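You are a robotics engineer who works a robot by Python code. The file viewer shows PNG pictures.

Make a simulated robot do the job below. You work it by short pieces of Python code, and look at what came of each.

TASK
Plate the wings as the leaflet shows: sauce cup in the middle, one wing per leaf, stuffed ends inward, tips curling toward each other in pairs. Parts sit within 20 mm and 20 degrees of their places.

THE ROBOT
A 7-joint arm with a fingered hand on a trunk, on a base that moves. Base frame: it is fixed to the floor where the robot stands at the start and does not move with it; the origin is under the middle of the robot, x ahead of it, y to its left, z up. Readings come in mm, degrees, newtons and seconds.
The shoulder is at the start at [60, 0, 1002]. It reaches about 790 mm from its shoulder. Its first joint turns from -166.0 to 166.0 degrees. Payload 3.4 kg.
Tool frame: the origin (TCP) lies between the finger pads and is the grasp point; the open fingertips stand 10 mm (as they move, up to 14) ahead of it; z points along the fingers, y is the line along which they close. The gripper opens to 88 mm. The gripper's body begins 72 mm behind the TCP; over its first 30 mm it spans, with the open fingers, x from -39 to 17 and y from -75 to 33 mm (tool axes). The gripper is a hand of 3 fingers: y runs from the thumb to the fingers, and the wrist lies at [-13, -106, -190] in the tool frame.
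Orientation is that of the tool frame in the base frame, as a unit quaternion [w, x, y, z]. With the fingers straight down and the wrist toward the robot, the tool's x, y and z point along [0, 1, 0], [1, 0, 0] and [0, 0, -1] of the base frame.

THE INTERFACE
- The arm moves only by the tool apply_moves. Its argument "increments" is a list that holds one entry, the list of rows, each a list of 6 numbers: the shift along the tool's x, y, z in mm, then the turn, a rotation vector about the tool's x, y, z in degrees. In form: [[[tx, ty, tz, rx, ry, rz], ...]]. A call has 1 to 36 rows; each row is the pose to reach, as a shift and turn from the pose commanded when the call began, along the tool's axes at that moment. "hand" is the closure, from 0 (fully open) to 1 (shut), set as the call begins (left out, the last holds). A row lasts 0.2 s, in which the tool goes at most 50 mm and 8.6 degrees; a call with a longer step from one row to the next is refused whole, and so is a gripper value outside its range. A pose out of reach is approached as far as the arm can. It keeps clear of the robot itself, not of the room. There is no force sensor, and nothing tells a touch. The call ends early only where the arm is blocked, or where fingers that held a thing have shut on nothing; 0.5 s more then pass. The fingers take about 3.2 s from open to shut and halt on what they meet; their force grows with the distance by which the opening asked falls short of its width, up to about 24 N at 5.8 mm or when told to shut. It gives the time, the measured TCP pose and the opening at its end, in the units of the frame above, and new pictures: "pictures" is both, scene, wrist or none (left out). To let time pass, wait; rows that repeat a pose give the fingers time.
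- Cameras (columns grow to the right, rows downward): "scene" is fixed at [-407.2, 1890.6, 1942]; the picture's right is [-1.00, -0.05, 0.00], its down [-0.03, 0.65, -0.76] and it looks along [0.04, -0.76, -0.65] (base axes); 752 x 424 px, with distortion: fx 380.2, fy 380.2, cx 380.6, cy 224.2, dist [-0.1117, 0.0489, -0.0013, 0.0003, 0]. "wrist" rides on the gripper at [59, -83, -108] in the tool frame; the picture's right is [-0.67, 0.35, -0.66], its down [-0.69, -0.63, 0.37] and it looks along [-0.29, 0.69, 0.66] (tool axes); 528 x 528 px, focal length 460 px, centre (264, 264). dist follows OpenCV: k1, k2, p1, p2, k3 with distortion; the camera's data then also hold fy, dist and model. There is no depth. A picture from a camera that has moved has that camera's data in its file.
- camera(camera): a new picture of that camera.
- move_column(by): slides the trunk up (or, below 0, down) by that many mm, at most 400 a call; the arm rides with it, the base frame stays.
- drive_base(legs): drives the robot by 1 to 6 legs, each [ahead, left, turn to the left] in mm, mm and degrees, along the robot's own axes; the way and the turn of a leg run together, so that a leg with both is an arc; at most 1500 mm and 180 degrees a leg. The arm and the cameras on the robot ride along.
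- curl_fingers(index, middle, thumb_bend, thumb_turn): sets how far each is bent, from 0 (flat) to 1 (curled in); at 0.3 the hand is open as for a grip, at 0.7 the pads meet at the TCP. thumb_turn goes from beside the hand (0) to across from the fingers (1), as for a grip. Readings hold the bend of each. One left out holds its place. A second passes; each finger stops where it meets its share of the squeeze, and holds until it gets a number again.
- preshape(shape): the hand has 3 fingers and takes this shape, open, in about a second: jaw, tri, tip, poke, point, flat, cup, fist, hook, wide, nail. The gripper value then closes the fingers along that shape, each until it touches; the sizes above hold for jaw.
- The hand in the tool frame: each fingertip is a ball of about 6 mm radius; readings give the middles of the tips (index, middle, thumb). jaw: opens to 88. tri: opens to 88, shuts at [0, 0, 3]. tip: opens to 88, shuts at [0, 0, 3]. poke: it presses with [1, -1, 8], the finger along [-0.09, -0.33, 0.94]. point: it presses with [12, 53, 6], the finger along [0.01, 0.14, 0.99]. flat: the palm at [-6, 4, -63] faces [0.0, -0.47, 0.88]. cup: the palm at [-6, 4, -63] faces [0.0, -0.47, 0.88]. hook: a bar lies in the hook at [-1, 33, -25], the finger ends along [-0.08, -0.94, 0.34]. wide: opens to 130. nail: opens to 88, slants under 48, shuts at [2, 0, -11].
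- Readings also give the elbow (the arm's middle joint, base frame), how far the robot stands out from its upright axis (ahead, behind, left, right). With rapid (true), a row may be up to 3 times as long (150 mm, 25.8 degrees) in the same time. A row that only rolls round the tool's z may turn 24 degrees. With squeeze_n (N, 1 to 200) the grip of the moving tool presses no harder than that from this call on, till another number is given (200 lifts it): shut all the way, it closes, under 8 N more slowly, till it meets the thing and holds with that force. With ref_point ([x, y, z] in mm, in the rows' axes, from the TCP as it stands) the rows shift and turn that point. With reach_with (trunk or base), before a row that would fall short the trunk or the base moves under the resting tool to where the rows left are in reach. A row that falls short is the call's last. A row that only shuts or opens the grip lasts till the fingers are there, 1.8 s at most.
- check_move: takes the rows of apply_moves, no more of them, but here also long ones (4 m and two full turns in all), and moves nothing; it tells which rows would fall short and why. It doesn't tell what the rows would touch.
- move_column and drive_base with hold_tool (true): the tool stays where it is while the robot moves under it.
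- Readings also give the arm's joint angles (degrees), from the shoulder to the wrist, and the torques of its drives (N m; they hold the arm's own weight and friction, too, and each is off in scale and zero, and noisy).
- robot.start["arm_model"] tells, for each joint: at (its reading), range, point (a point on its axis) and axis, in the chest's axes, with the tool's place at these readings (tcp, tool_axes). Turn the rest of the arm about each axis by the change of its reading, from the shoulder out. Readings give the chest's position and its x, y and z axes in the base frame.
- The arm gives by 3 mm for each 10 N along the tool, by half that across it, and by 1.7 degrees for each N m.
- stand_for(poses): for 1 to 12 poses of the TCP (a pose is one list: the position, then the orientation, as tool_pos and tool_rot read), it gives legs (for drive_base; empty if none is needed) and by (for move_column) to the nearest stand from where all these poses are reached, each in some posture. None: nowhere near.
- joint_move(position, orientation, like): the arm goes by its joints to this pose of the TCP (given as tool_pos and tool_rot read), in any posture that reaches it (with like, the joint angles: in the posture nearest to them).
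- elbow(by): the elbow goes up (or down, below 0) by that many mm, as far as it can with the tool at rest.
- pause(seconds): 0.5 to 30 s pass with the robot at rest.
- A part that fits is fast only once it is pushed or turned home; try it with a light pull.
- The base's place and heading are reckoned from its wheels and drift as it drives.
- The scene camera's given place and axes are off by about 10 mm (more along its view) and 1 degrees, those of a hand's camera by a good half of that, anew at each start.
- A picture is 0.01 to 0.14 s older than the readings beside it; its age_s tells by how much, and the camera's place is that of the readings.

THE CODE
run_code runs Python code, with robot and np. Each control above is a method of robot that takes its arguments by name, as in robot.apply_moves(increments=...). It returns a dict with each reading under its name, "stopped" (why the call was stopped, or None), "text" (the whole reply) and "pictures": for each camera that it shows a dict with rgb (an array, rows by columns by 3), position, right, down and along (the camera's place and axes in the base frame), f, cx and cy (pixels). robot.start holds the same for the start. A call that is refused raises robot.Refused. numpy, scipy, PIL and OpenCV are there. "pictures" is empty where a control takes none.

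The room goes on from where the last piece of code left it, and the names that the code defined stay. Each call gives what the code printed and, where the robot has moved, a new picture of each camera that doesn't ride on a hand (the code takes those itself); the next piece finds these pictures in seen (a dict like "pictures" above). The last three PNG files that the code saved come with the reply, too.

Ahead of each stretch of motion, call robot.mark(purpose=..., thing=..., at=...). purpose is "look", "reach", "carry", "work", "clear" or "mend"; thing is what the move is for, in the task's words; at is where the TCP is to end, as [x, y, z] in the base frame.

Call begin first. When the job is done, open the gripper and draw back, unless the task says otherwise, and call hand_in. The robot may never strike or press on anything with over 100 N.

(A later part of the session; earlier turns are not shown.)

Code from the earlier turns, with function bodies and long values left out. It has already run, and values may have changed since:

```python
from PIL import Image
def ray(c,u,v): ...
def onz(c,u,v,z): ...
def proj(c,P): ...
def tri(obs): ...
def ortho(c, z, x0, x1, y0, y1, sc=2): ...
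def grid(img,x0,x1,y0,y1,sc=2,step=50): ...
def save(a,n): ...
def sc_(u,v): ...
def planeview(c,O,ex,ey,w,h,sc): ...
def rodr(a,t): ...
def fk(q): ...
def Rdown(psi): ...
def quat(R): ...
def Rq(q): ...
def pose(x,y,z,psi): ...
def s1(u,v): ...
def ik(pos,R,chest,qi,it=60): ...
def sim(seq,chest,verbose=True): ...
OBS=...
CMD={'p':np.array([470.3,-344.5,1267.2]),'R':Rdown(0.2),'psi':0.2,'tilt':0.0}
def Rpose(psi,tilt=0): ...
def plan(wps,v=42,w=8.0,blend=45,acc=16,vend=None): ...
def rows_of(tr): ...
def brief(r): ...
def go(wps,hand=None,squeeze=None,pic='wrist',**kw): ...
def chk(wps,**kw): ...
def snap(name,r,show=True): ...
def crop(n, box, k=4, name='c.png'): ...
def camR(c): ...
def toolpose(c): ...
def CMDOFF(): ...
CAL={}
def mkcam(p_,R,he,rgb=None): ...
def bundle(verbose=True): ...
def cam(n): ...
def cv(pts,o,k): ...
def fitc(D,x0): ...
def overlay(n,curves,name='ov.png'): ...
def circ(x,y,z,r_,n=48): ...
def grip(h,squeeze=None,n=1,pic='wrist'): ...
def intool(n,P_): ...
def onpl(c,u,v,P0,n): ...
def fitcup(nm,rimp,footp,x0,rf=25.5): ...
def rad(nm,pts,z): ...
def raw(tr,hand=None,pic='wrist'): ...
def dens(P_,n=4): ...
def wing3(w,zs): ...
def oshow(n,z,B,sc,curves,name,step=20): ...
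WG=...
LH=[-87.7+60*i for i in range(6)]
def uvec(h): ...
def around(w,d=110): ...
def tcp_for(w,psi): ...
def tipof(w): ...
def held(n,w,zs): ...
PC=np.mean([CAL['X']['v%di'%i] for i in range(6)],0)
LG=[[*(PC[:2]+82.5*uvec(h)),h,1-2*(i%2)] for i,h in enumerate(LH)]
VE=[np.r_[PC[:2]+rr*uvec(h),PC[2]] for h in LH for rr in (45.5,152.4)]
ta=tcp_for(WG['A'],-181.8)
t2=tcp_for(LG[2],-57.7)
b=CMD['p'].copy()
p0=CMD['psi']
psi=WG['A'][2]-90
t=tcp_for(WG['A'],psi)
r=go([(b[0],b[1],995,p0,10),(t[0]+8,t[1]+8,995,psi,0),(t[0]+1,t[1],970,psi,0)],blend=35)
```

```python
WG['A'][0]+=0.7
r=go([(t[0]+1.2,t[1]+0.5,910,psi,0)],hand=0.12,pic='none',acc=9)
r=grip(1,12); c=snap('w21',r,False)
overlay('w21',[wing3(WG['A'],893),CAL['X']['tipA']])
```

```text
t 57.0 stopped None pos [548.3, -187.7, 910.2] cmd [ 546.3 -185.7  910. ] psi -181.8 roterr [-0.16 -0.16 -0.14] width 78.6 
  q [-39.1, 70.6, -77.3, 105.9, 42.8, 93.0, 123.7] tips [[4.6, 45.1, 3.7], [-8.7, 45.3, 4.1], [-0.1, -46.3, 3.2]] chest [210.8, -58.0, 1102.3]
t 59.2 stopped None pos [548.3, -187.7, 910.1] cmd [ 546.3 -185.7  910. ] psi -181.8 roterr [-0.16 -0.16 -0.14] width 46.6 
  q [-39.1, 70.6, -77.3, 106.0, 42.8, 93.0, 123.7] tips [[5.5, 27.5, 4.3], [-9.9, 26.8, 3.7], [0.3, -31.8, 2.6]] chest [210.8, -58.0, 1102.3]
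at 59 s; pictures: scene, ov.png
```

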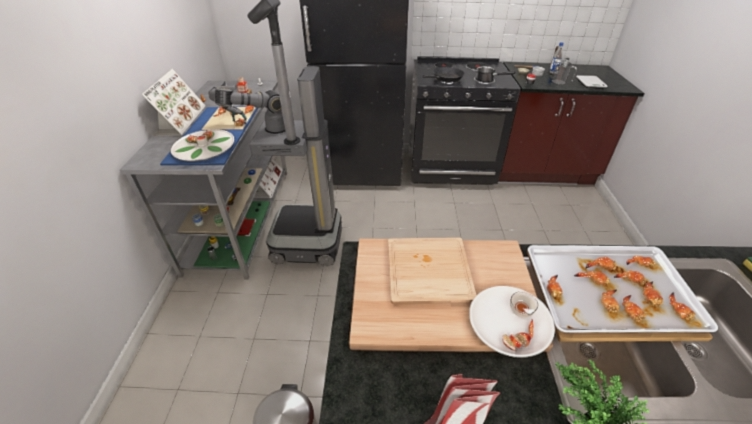

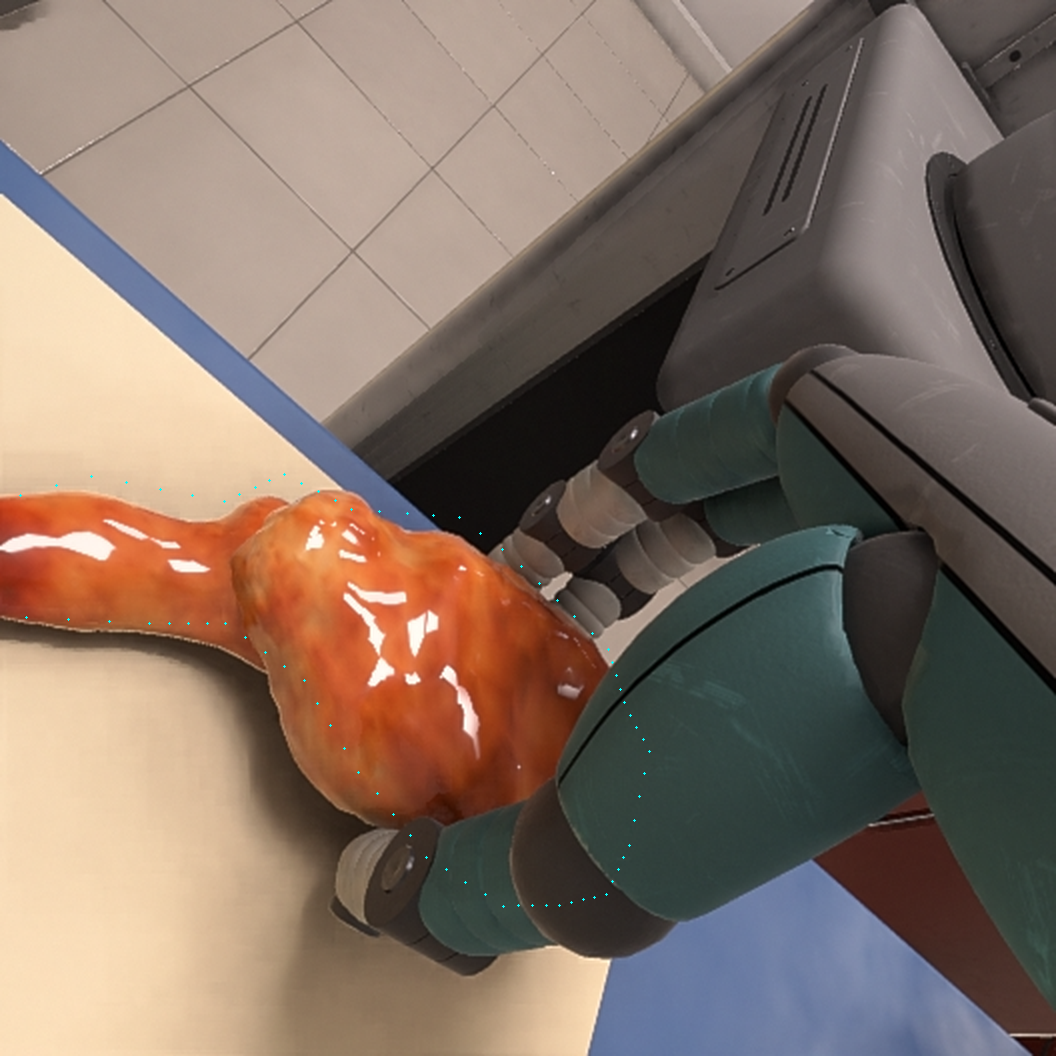

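```python
HW=held('w21',WG['A'],893)
b=CMD['p'].copy(); p0=CMD['psi']; psi=LH[2]-90; t=tcp_for(LG[2],psi)+2*uvec(psi)
wp=[(b[0],b[1],1000,p0+4),(t[0]-2,t[1]-2,1000,psi-2),(t[0],t[1],950,psi)]
chk(wp,v=36,acc=11,blend=35)
robot.mark(purpose='carry',thing='wing 3 (curls left)',at=[float(t[0]),float(t[1]),920])
r=go(wp,v=36,acc=11,blend=35); c=snap('w22',r,False)
overlay('w22',[intool('w22',HW),wing3(LG[0],903),wing3(LG[1],903)]+VE)
```

```text
21 every row is in reach
fingertips at the last pose, as now bent (base frame): [[769.0, 98.0, 946.0], [756.0, 91.0, 947.0], [733.0, 146.0, 947.0]]
t 64.1 stopped None pos [748.7, 118.4, 950.6] cmd [747.6 120.4 950. ] psi -57.7 roterr [-0.01 -0.36 -0.36] width 45.8 
  q [-71.8, 65.8, -69.1, 78.0, 24.7, 61.1, 73.8] tips [[5.5, 27.5, 4.3], [-9.9, 26.8, 3.7], [0.3, -31.8, 2.6]] chest [211.5, -59.3, 1100.8]
at 64 s; pictures: scene, ov.png
```

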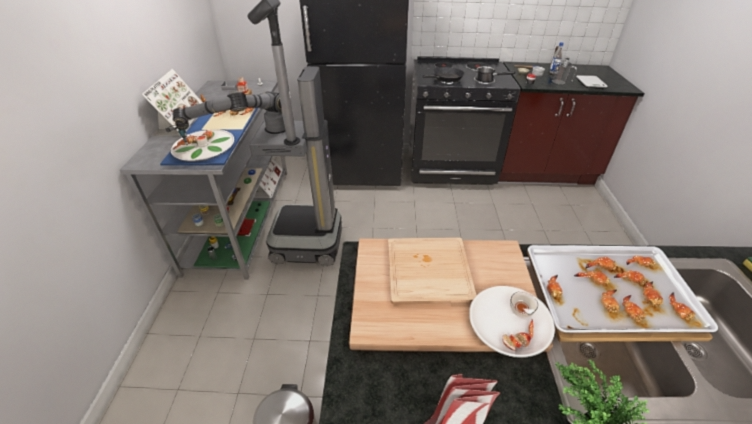

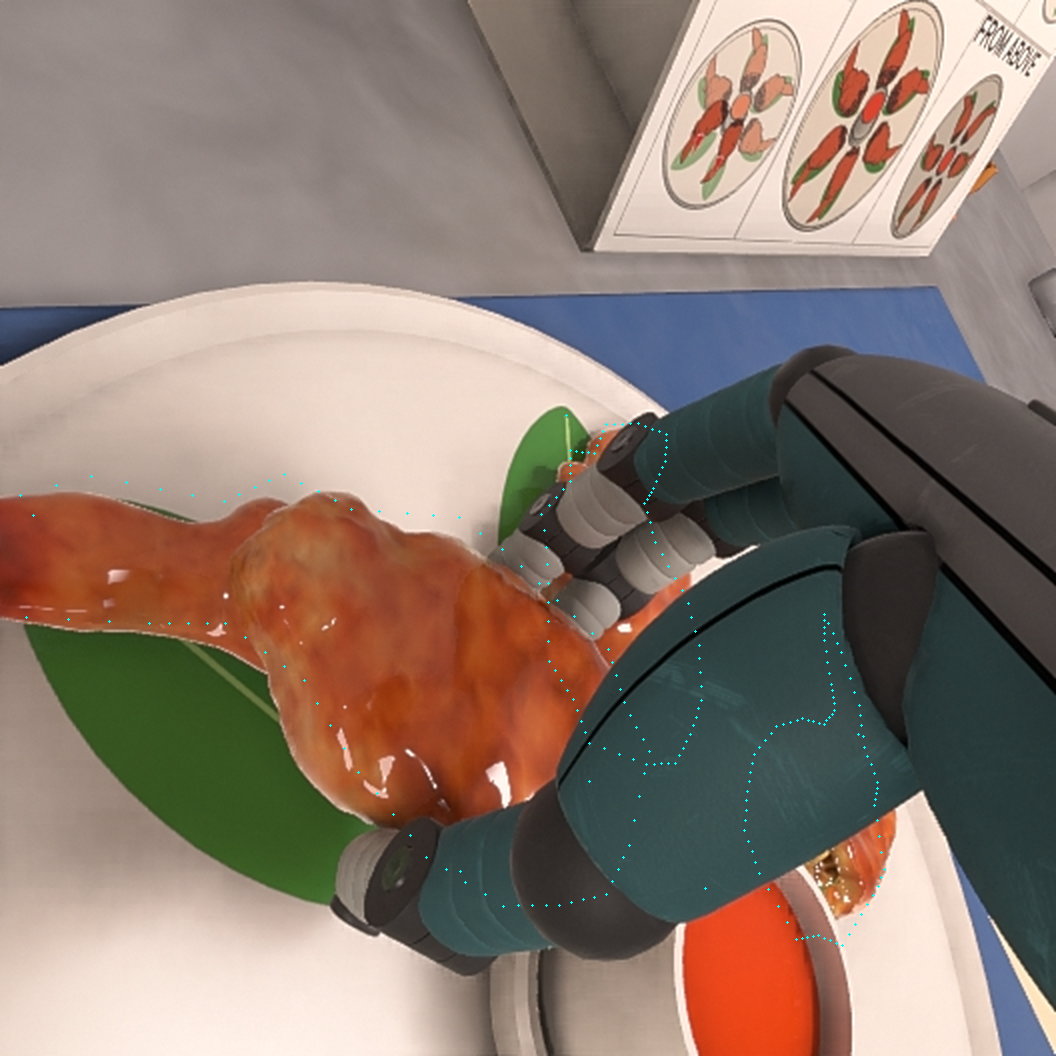

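```python
r=go([(t[0]+0.7,t[1],919.3,psi)],pic='none',v=16,acc=7)
robot.mark(purpose='clear',thing='wing 3 (curls left)',at=[float(t[0]),float(t[1]),990])
r=grip(0.28); c=snap('w23',r,False)
overlay('w23',[wing3(LG[2],903),wing3(LG[1],903)]+VE,'ov0.png')
assert r['stopped'] is None and r['width']>60
b=CMD['p'].copy(); p0=CMD['psi']; psi=WG['D'][2]-90; t=tcp_for(WG['D'],psi)
wp=[(b[0],b[1],995,p0),(t[0]-2,t[1]+10,995,psi),(t[0]-1,t[1],970,psi)]
chk(wp,blend=35)
robot.mark(purpose='reach',thing='wing 4 (curls right)',at=[float(t[0]),float(t[1]),910])
r=go(wp,blend=35); c=snap('w24',r,False)
overlay('w24',[wing3(WG['D'],893),CAL['X']['tipD'],CAL['X']['tipE']])
oshow('w24',911,around(WG['D']),4,[wing3(WG['D'],893),wing3(WG['E'],893)],'o1.png')
```

```text
t 65.6 stopped None pos [751.0, 118.9, 919.7] cmd [748.3 120.4 919.3] psi -57.7 roterr [-0.01 -0.36 -0.36] width 45.8 
  q [-70.7, 68.7, -66.7, 78.1, 25.8, 58.2, 75.3] tips [[5.5, 27.5, 4.3], [-9.9, 26.8, 3.7], [0.3, -31.8, 2.6]] chest [211.4, -59.3, 1100.8]
t 67.0 stopped None pos [751.3, 118.8, 919.5] cmd [748.3 120.4 919.3] psi -57.7 roterr [-0.01 -0.36 -0.36] width 63.9 
  q [-70.6, 68.7, -66.7, 78.0, 25.8, 58.2, 75.3] tips [[5.3, 37.3, 4.3], [-9.3, 37.4, 3.5], [0.5, -38.5, 3.1]] chest [211.5, -59.3, 1100.8]
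17 every row is in reach
fingertips at the last pose, as now bent (base frame): [[768.0, -368.0, 966.0], [769.0, -382.0, 967.0], [693.0, -372.0, 967.0]]
t 71.8 stopped None pos [731.4, -371.9, 972.2] cmd [ 728.6 -371.2  970. ] psi -1.0 roterr [ 0.08  0.08 -0.3 ] width 63.9 
  q [31.8, 40.0, -15.3, 80.2, 52.4, 42.4, -74.1] tips [[5.3, 37.3, 4.3], [-9.3, 37.9, 2.9], [0.1, -38.3, 2.7]] chest [211.1, -59.6, 1101.3]
at 72 s; pictures: scene, ov0.png, ov.png, o1.png
```

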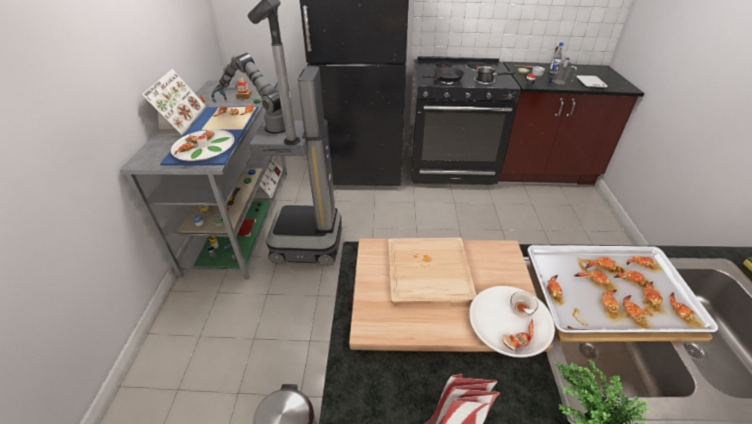

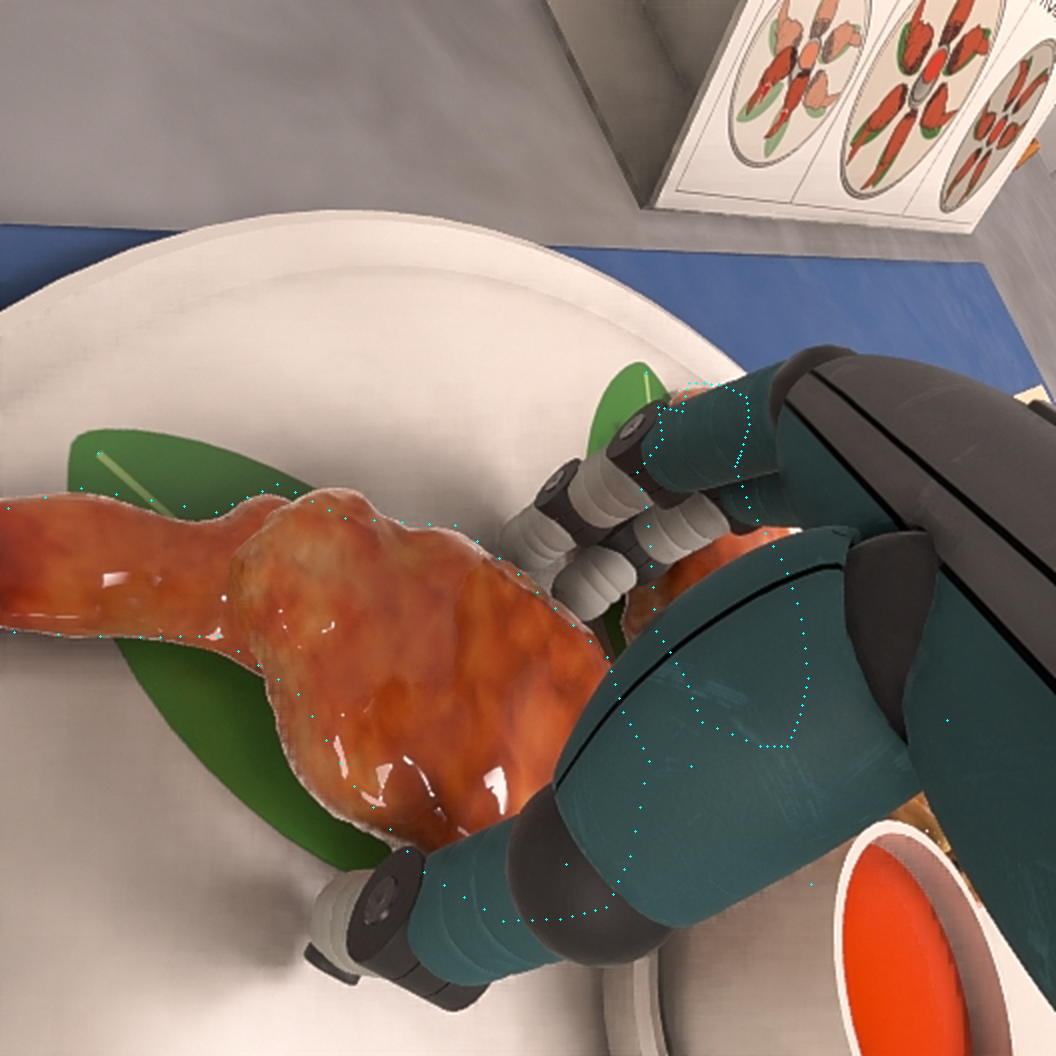

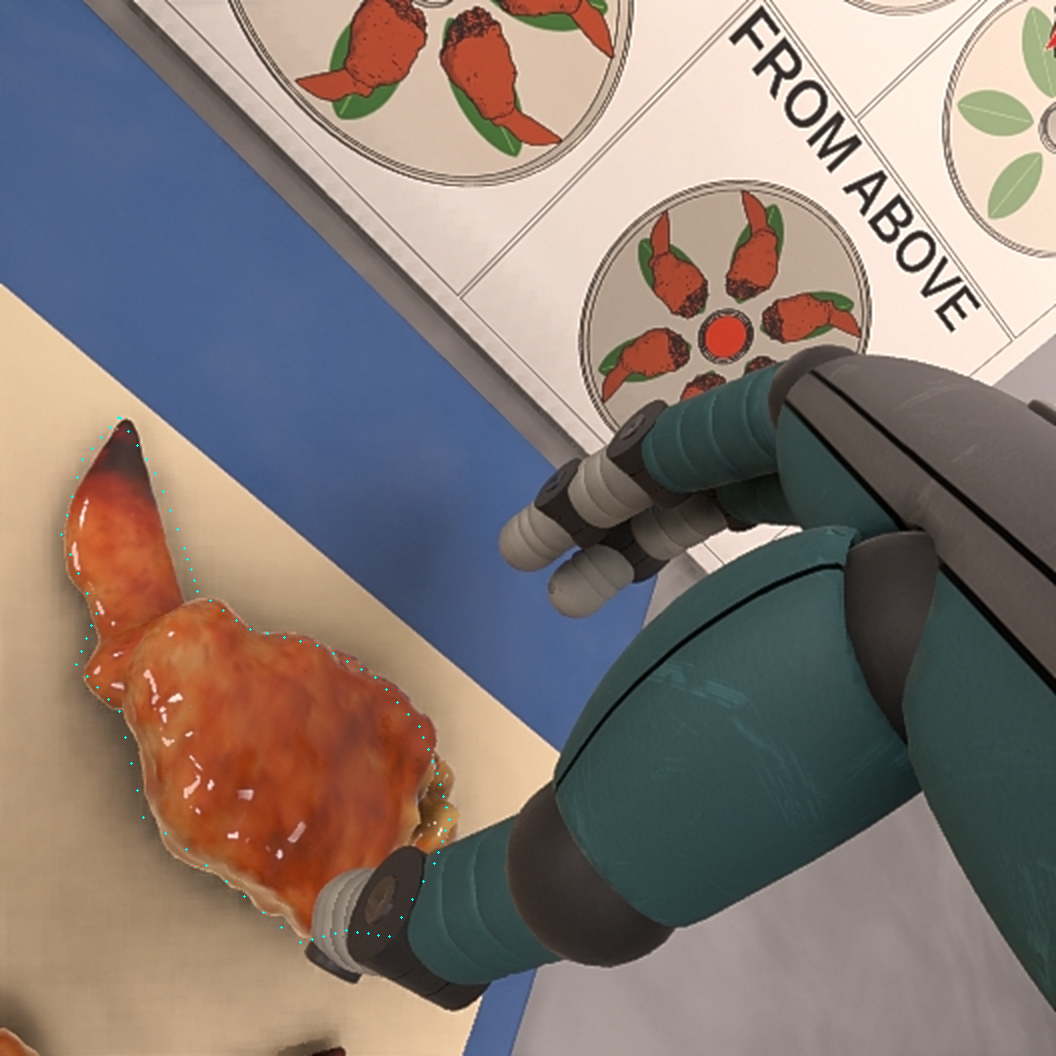

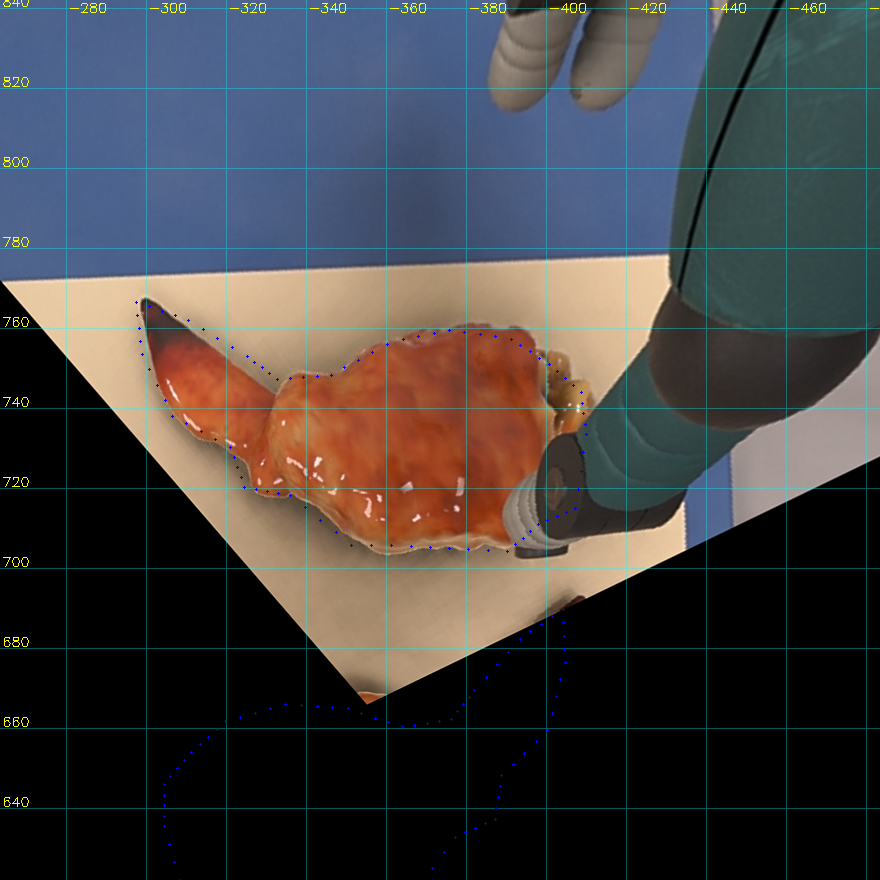

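```python
r=go([(t[0],t[1]-0.7,909,psi,0)],hand=0.16,pic='none',acc=9)
r=grip(1,12); c=snap('w25',r,False)
overlay('w25',[wing3(WG['D'],893),CAL['X']['tipD']])
```

```text
t 73.4 stopped None pos [731.4, -372.3, 908.1] cmd [ 729.6 -371.9  909. ] psi -1.0 roterr [ 0.08  0.08 -0.3 ] width 73.6 
  q [35.1, 46.5, -10.6, 80.9, 57.4, 36.3, -81.9] tips [[5.4, 41.9, 2.4], [-9.4, 43.2, 4.1], [0.1, -43.6, 3.0]] chest [211.2, -59.7, 1101.3]
t 75.4 stopped None pos [731.5, -372.3, 908.3] cmd [ 729.6 -371.9  909. ] psi -1.0 roterr [ 0.08  0.08 -0.3 ] width 45.0 
  q [35.2, 46.5, -10.6, 80.9, 57.4, 36.3, -82.0] tips [[5.3, 27.6, 2.8], [-9.2, 28.8, 2.4], [1.3, -29.2, 3.5]] chest [211.2, -59.6, 1101.3]
at 75 s; pictures: scene, ov.png
```

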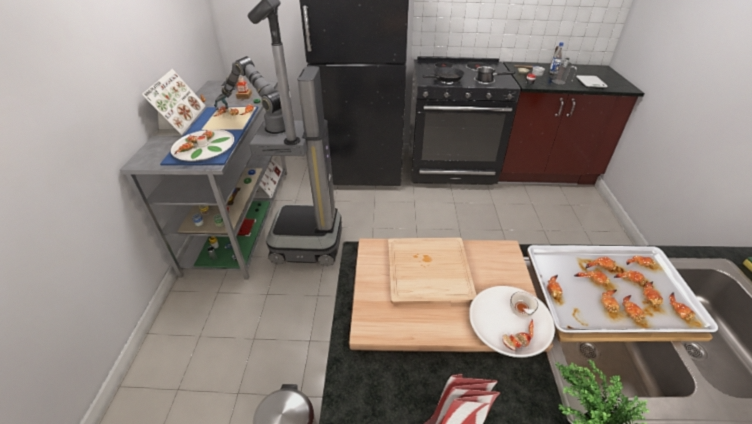

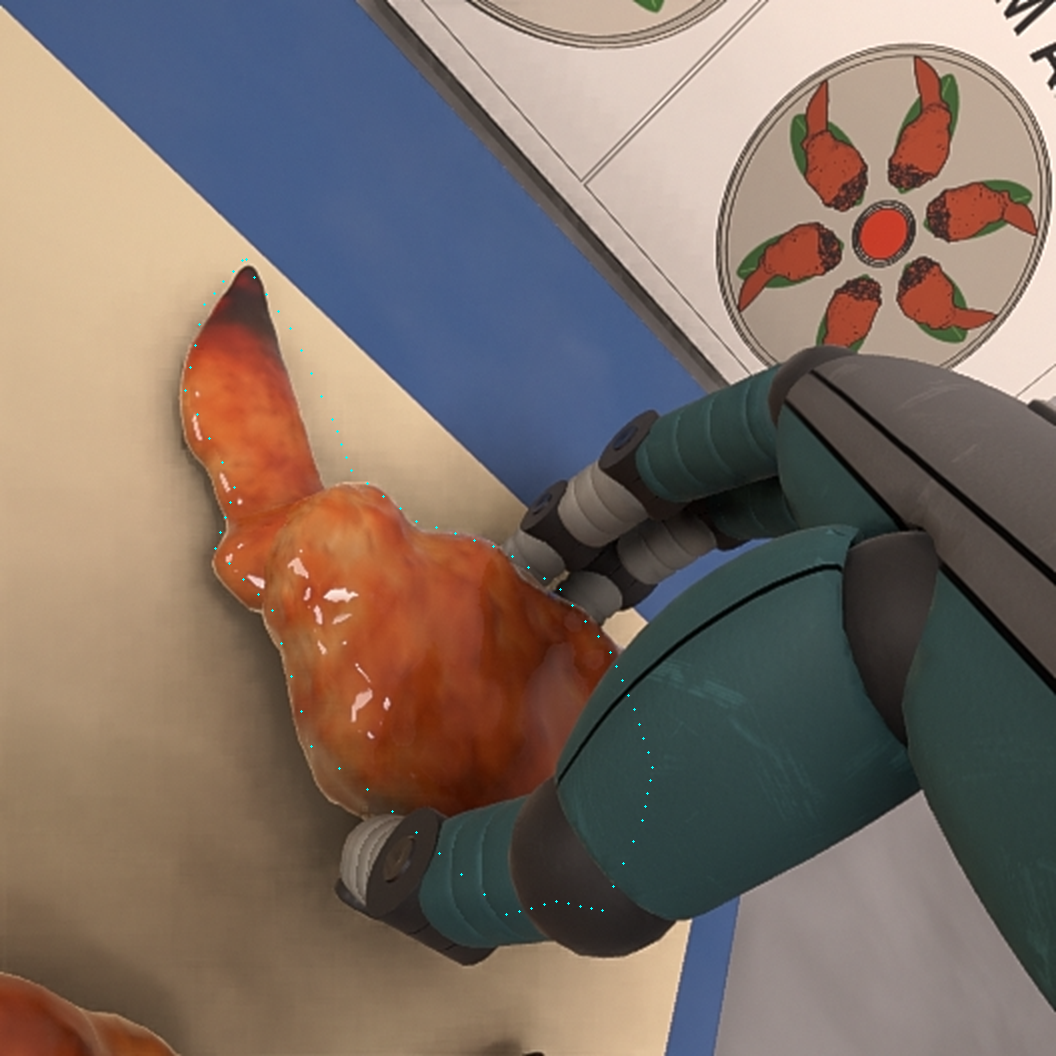

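```python
HW=held('w25',WG['D'],893)
b=CMD['p'].copy(); p0=CMD['psi']; psi=LH[3]-90; t=tcp_for(LG[3],psi)+0.7*uvec(psi)+1.0*uvec(LH[3])
wp=[(b[0],b[1],1005,p0),(t[0],t[1]-2,1005,psi),(t[0],t[1],950,psi)]
chk(wp,v=38,acc=11,blend=35)
robot.mark(purpose='carry',thing='wing 4 (curls right)',at=[float(t[0]),float(t[1]),919])
r=go(wp,v=38,acc=11,blend=35); c=snap('w26',r,False)
overlay('w26',[intool('w26',HW),wing3(LG[2],903),wing3(LG[1],903)]+VE)
```

```text
21 every row is in reach
fingertips at the last pose, as now bent (base frame): [[704.0, 166.0, 947.0], [706.0, 152.0, 947.0], [646.0, 160.0, 947.0]]
t 81.9 stopped None pos [675.5, 158.7, 949.8] cmd [673.7 161.7 950. ] psi 2.3 roterr [0.08 0.24 0.13] width 44.8 
  q [-55.5, 21.1, -24.1, 115.6, -39.0, 16.9, 67.8] tips [[5.3, 27.6, 2.8], [-9.2, 28.8, 2.4], [-0.4, -30.4, 2.9]] chest [210.7, -59.2, 1101.7]
at 82 s; pictures: scene, ov.png
```

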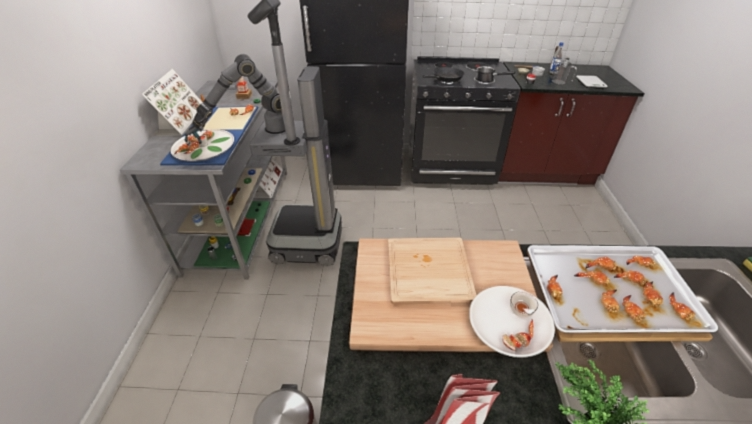

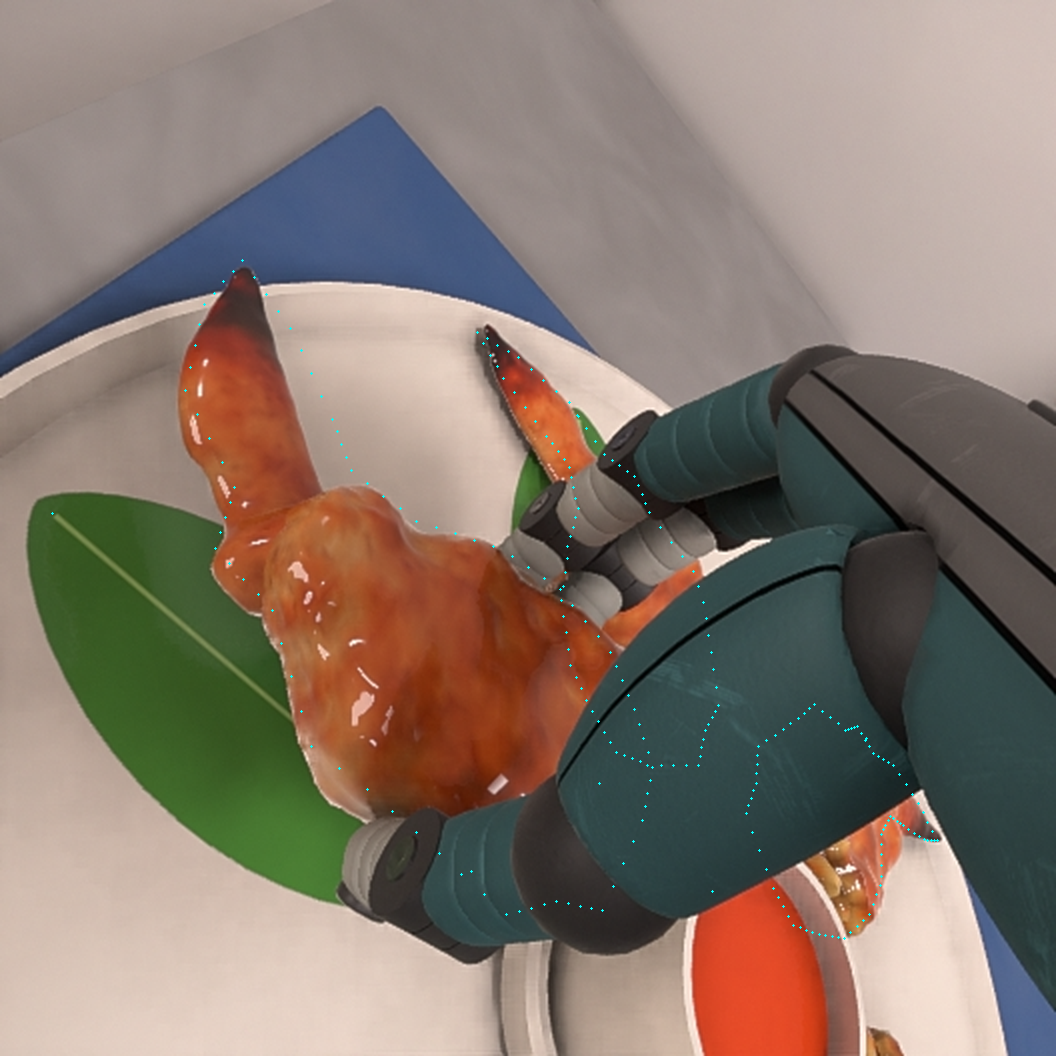

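```python
r=go([(t[0],t[1],918.5,psi)],pic='none',v=16,acc=7)
robot.mark(purpose='clear',thing='wing 4 (curls right)',at=[float(t[0]),float(t[1]),995])
r=grip(0.28); c=snap('w27',r,False)
overlay('w27',[wing3(LG[2],903),wing3(LG[3],903)]+VE,'ov0.png')
assert r['stopped'] is None and r['width']>60
b=CMD['p'].copy(); p0=CMD['psi']; psi=WG['E'][2]+90; t=tcp_for(WG['E'],psi)
wp=[(b[0],b[1],1005,p0),(t[0],t[1]+10,1005,psi),(t[0]-1,t[1],975,psi)]
t4=tcp_for(LG[4],-117.7)
chk(wp+[(*t,910,psi),(*t,1000,psi),(*t4,1000,-117.7),(*t4,919,-117.7)],blend=35)
robot.mark(purpose='reach',thing='wing 5 (curls left)',at=[float(t[0]),float(t[1]),910])
r=go(wp,blend=35); c=snap('w28',r,False)
overlay('w28',[wing3(WG['E'],893),wing3(WG['F'],893),CAL['X']['tipE']])
oshow('w28',911,around(WG['E']),4,[wing3(WG['F'],893),wing3(WG['E'],893)],'o1.png')
```

```text
t 83.3 stopped None pos [677.1, 159.8, 919.2] cmd [673.7 161.7 918.5] psi 2.3 roterr [0.08 0.24 0.13] width 44.8 
  q [-59.1, 26.8, -28.2, 116.1, -41.4, 11.6, 73.5] tips [[5.3, 27.6, 2.8], [-9.2, 28.8, 2.4], [-0.4, -30.4, 2.9]] chest [210.6, -59.2, 1101.7]
t 84.5 stopped None pos [677.0, 160.1, 918.8] cmd [673.7 161.7 918.5] psi 2.3 roterr [0.08 0.24 0.13] width 64.8 
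  q [-59.2, 26.9, -28.3, 116.1, -41.5, 11.5, 73.6] tips [[5.4, 37.3, 4.1], [-9.0, 38.8, 3.7], [0.1, -38.0, 2.5]] chest [210.6, -59.1, 1101.7]
19 every row is in reach
fingertips at the last pose, as now bent (base frame): [[595.0, 78.0, 915.0], [583.0, 84.0, 915.0], [626.0, 147.0, 916.0]]
t 88.8 stopped None pos [638.6, -338.4, 977.6] cmd [ 635.7 -336.2  975. ] psi 9.0 roterr [ 0.16  0.01 -0.24] width 64.8 
  q [6.5, 34.9, -53.2, 103.3, 75.7, 60.4, -103.8] tips [[5.4, 37.3, 4.1], [-9.0, 38.8, 3.7], [-0.6, -39.4, 3.1]] chest [210.7, -61.0, 1101.0]
at 89 s; pictures: scene, ov0.png, ov.png, o1.png
```

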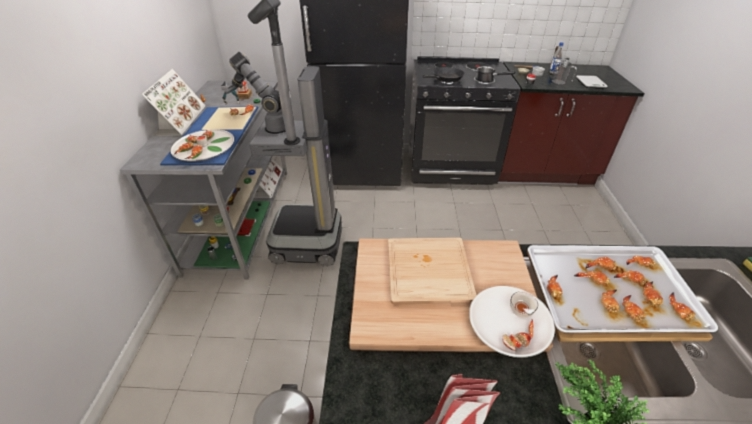

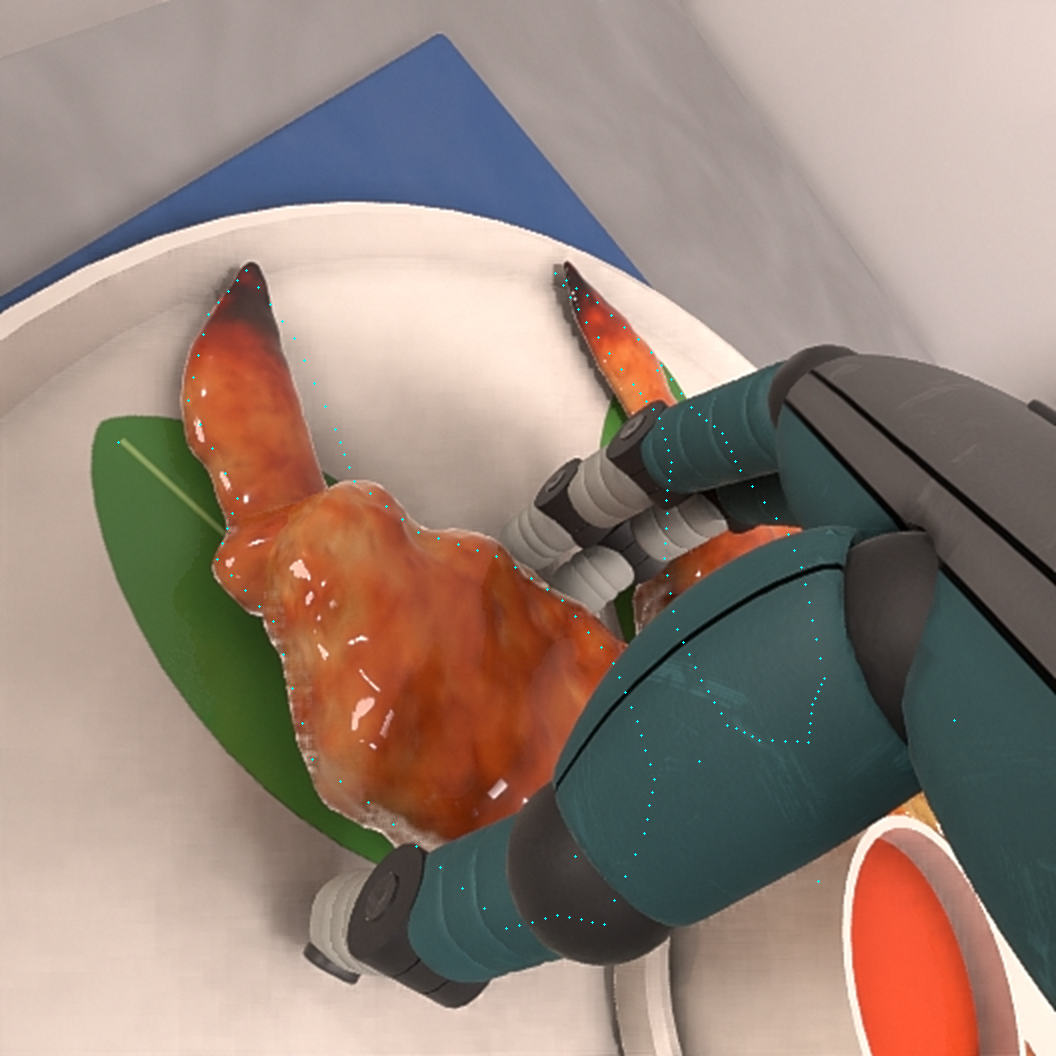

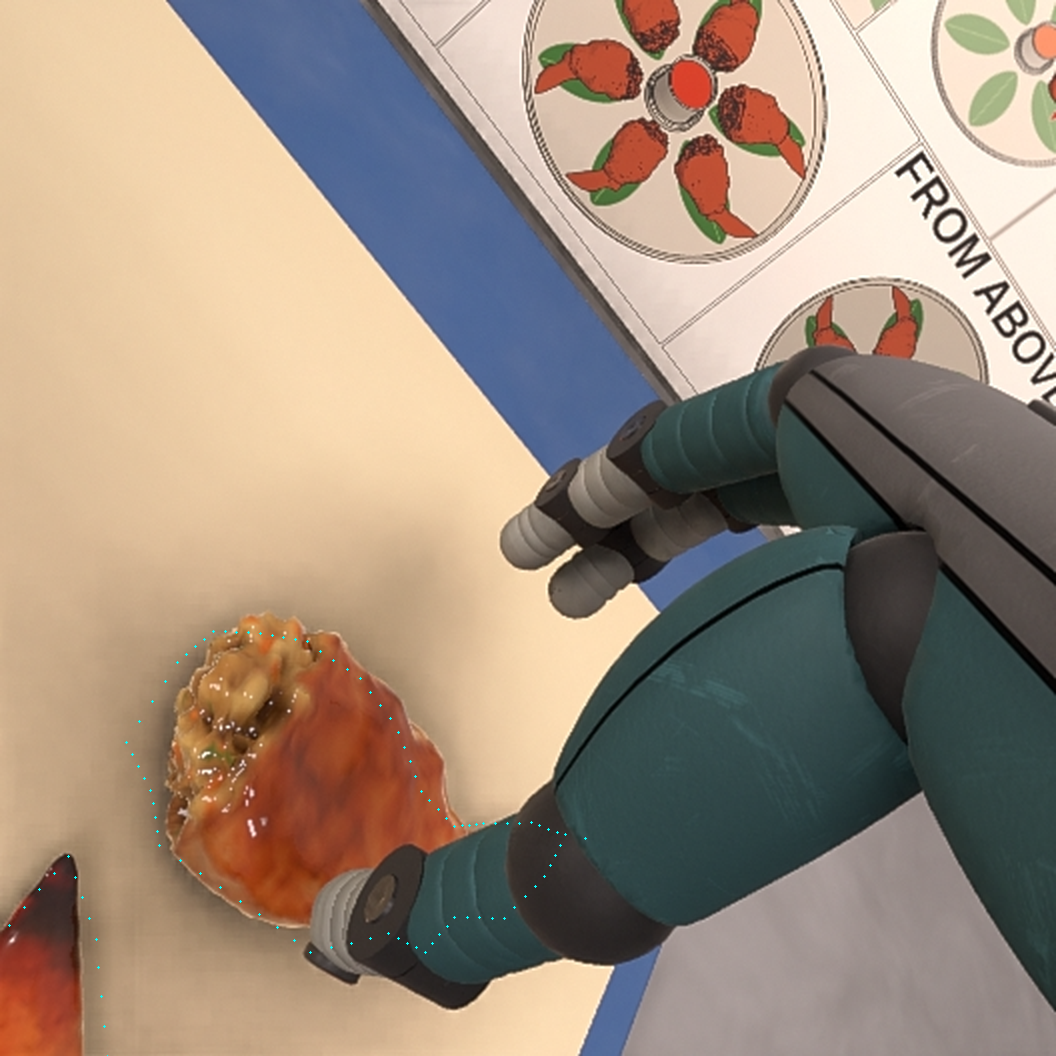

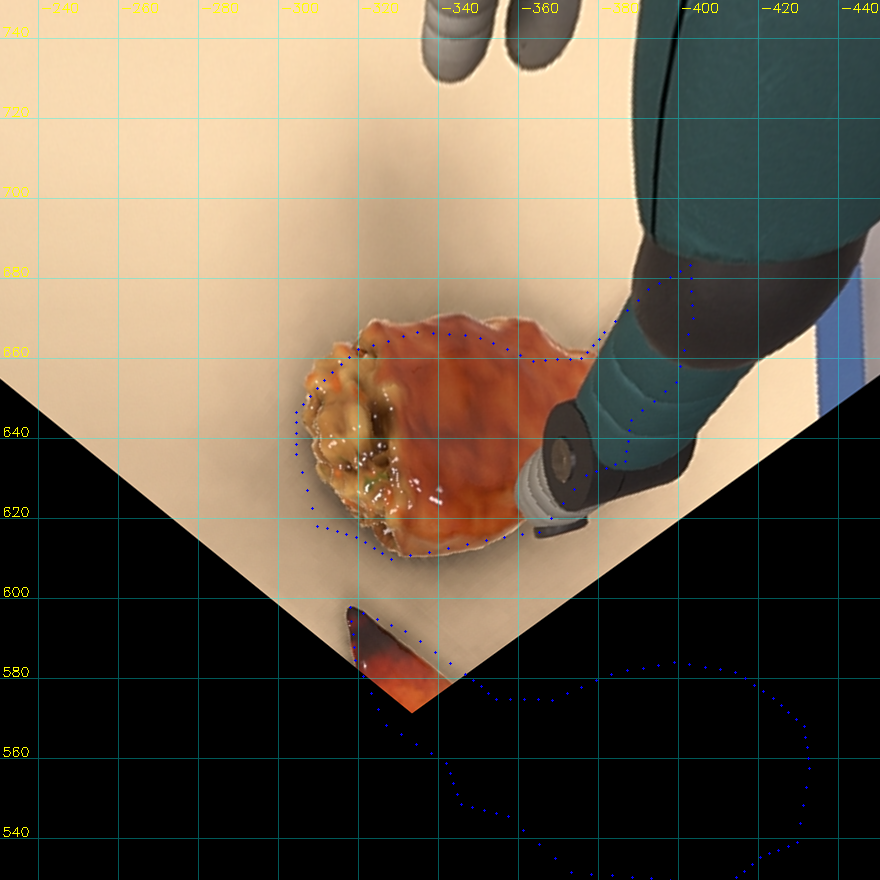

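```python
WG['E'][:2]=[640.7,-341.5]; t=tcp_for(WG['E'],psi)+1.0*uvec(WG['E'][2])
r=go([(t[0],t[1],909.3,psi,0)],hand=0.17,pic='none',acc=9)
r=grip(1,12); c=snap('w29',r,False)
overlay('w29',[wing3(WG['E'],893),CAL['X']['tipF']])
```

```text
t 90.4 stopped None pos [639.3, -340.5, 909.4] cmd [ 638.1 -338.2  909.3] psi 9.0 roterr [ 0.25 -0.06 -0.24] width 74.4 
  q [11.3, 43.7, -47.0, 103.8, 85.8, 57.7, -113.3] tips [[4.5, 42.8, 4.4], [-8.8, 42.5, 4.3], [-0.2, -43.5, 2.7]] chest [209.7, -59.3, 1102.2]
t 92.3 stopped None pos [639.1, -340.4, 909.3] cmd [ 638.1 -338.2  909.3] psi 9.0 roterr [ 0.16  0.01 -0.24] width 46.4 
  q [11.2, 43.6, -47.0, 103.9, 85.8, 57.6, -113.3] tips [[4.8, 28.4, 3.5], [-9.4, 29.1, 3.4], [0.1, -29.6, 2.9]] chest [209.7, -59.3, 1102.2]
at 92 s; pictures: scene, ov.png
```

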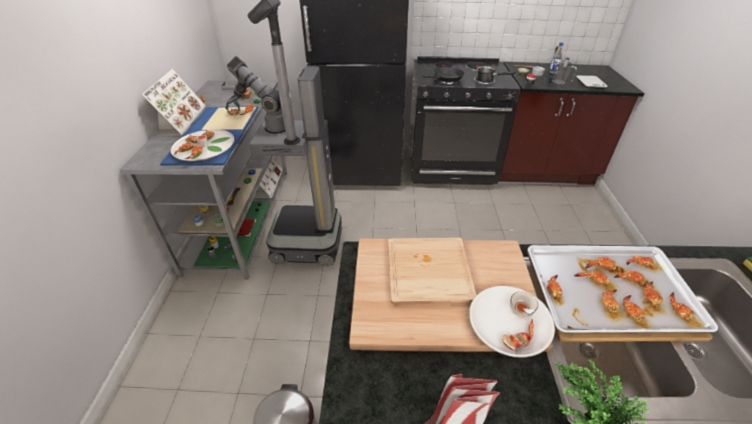

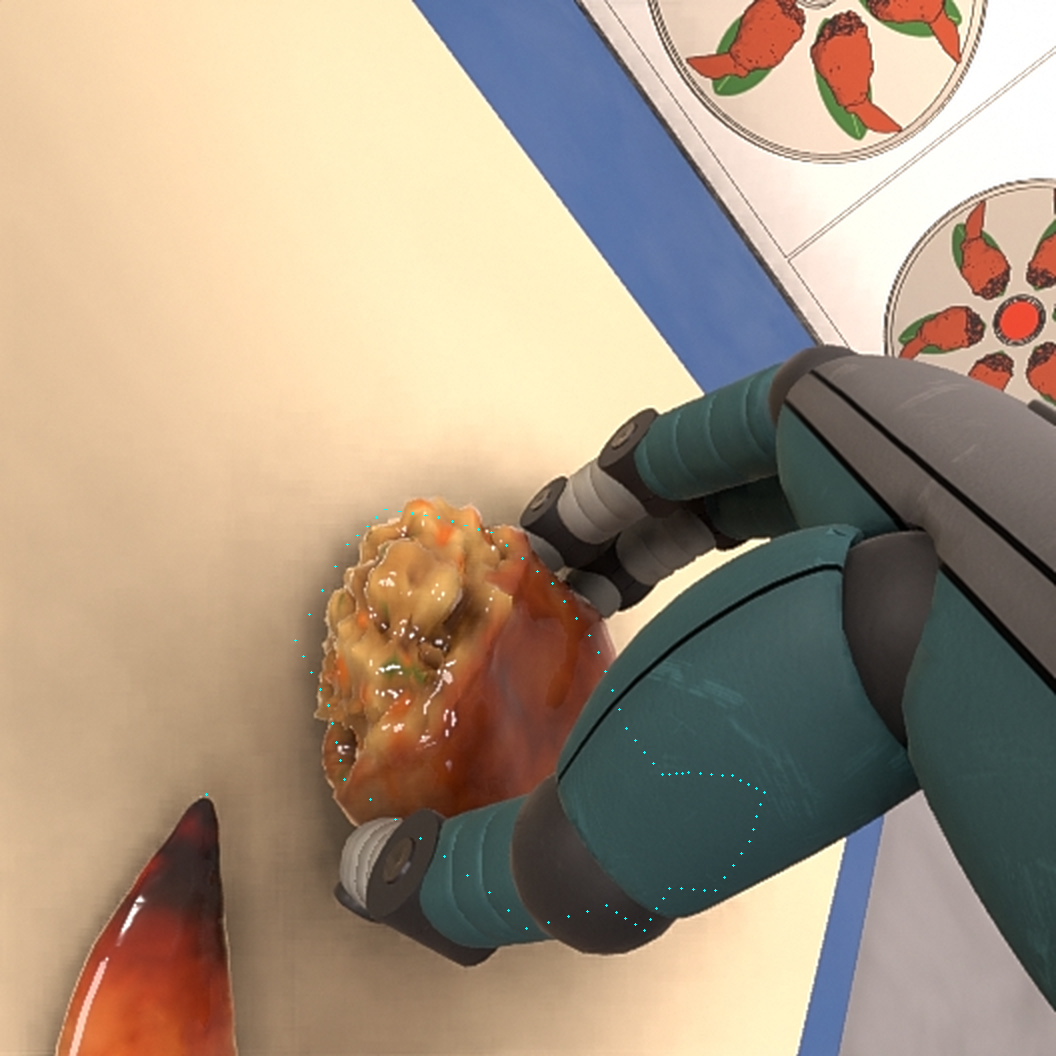

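```python
HW=held('w29',WG['E'],893)
b=CMD['p'].copy(); p0=CMD['psi']; psi=LH[4]-270; t=tcp_for(LG[4],psi)+0.5*uvec(LH[4])
wp=[(b[0],b[1],1000,p0-3),(t[0],t[1]-3,1000,psi+2),(t[0],t[1],950,psi)]
chk(wp,v=36,acc=11,blend=35)
robot.mark(purpose='carry',thing='wing 5 (curls left)',at=[float(t[0]),float(t[1]),919])
r=go(wp,v=36,acc=11,blend=35); c=snap('w30',r,False); print(r['elbow'])
overlay('w30',[intool('w30',HW),wing3(LG[0],903),wing3(LG[1],903)]+VE)
Image.fromarray(robot.camera(camera='scene')['pictures']['scene']['rgb']).crop((160,105,240,170)).resize((960,780),Image.LANCZOS).save('s0.png')
```

```text
22 every row is in reach
fingertips at the last pose, as now bent (base frame): [[599.0, 86.0, 946.0], [586.0, 92.0, 947.0], [622.0, 140.0, 947.0]]
t 97.5 stopped None pos [608.1, 115.8, 950.2] cmd [605.1 115.2 950. ] psi -117.7 roterr [-0.03 -0.11 -0.07] width 45.9 
  q [-83.0, 77.0, -84.4, 85.9, 43.1, 101.6, 114.2] tips [[4.8, 28.4, 3.5], [-9.4, 29.1, 3.4], [0.1, -29.6, 2.9]] chest [210.0, -58.5, 1101.5]
[333.9, 186.9, 1155.6]
at 98 s; pictures: scene, ov.png, s0.png
```

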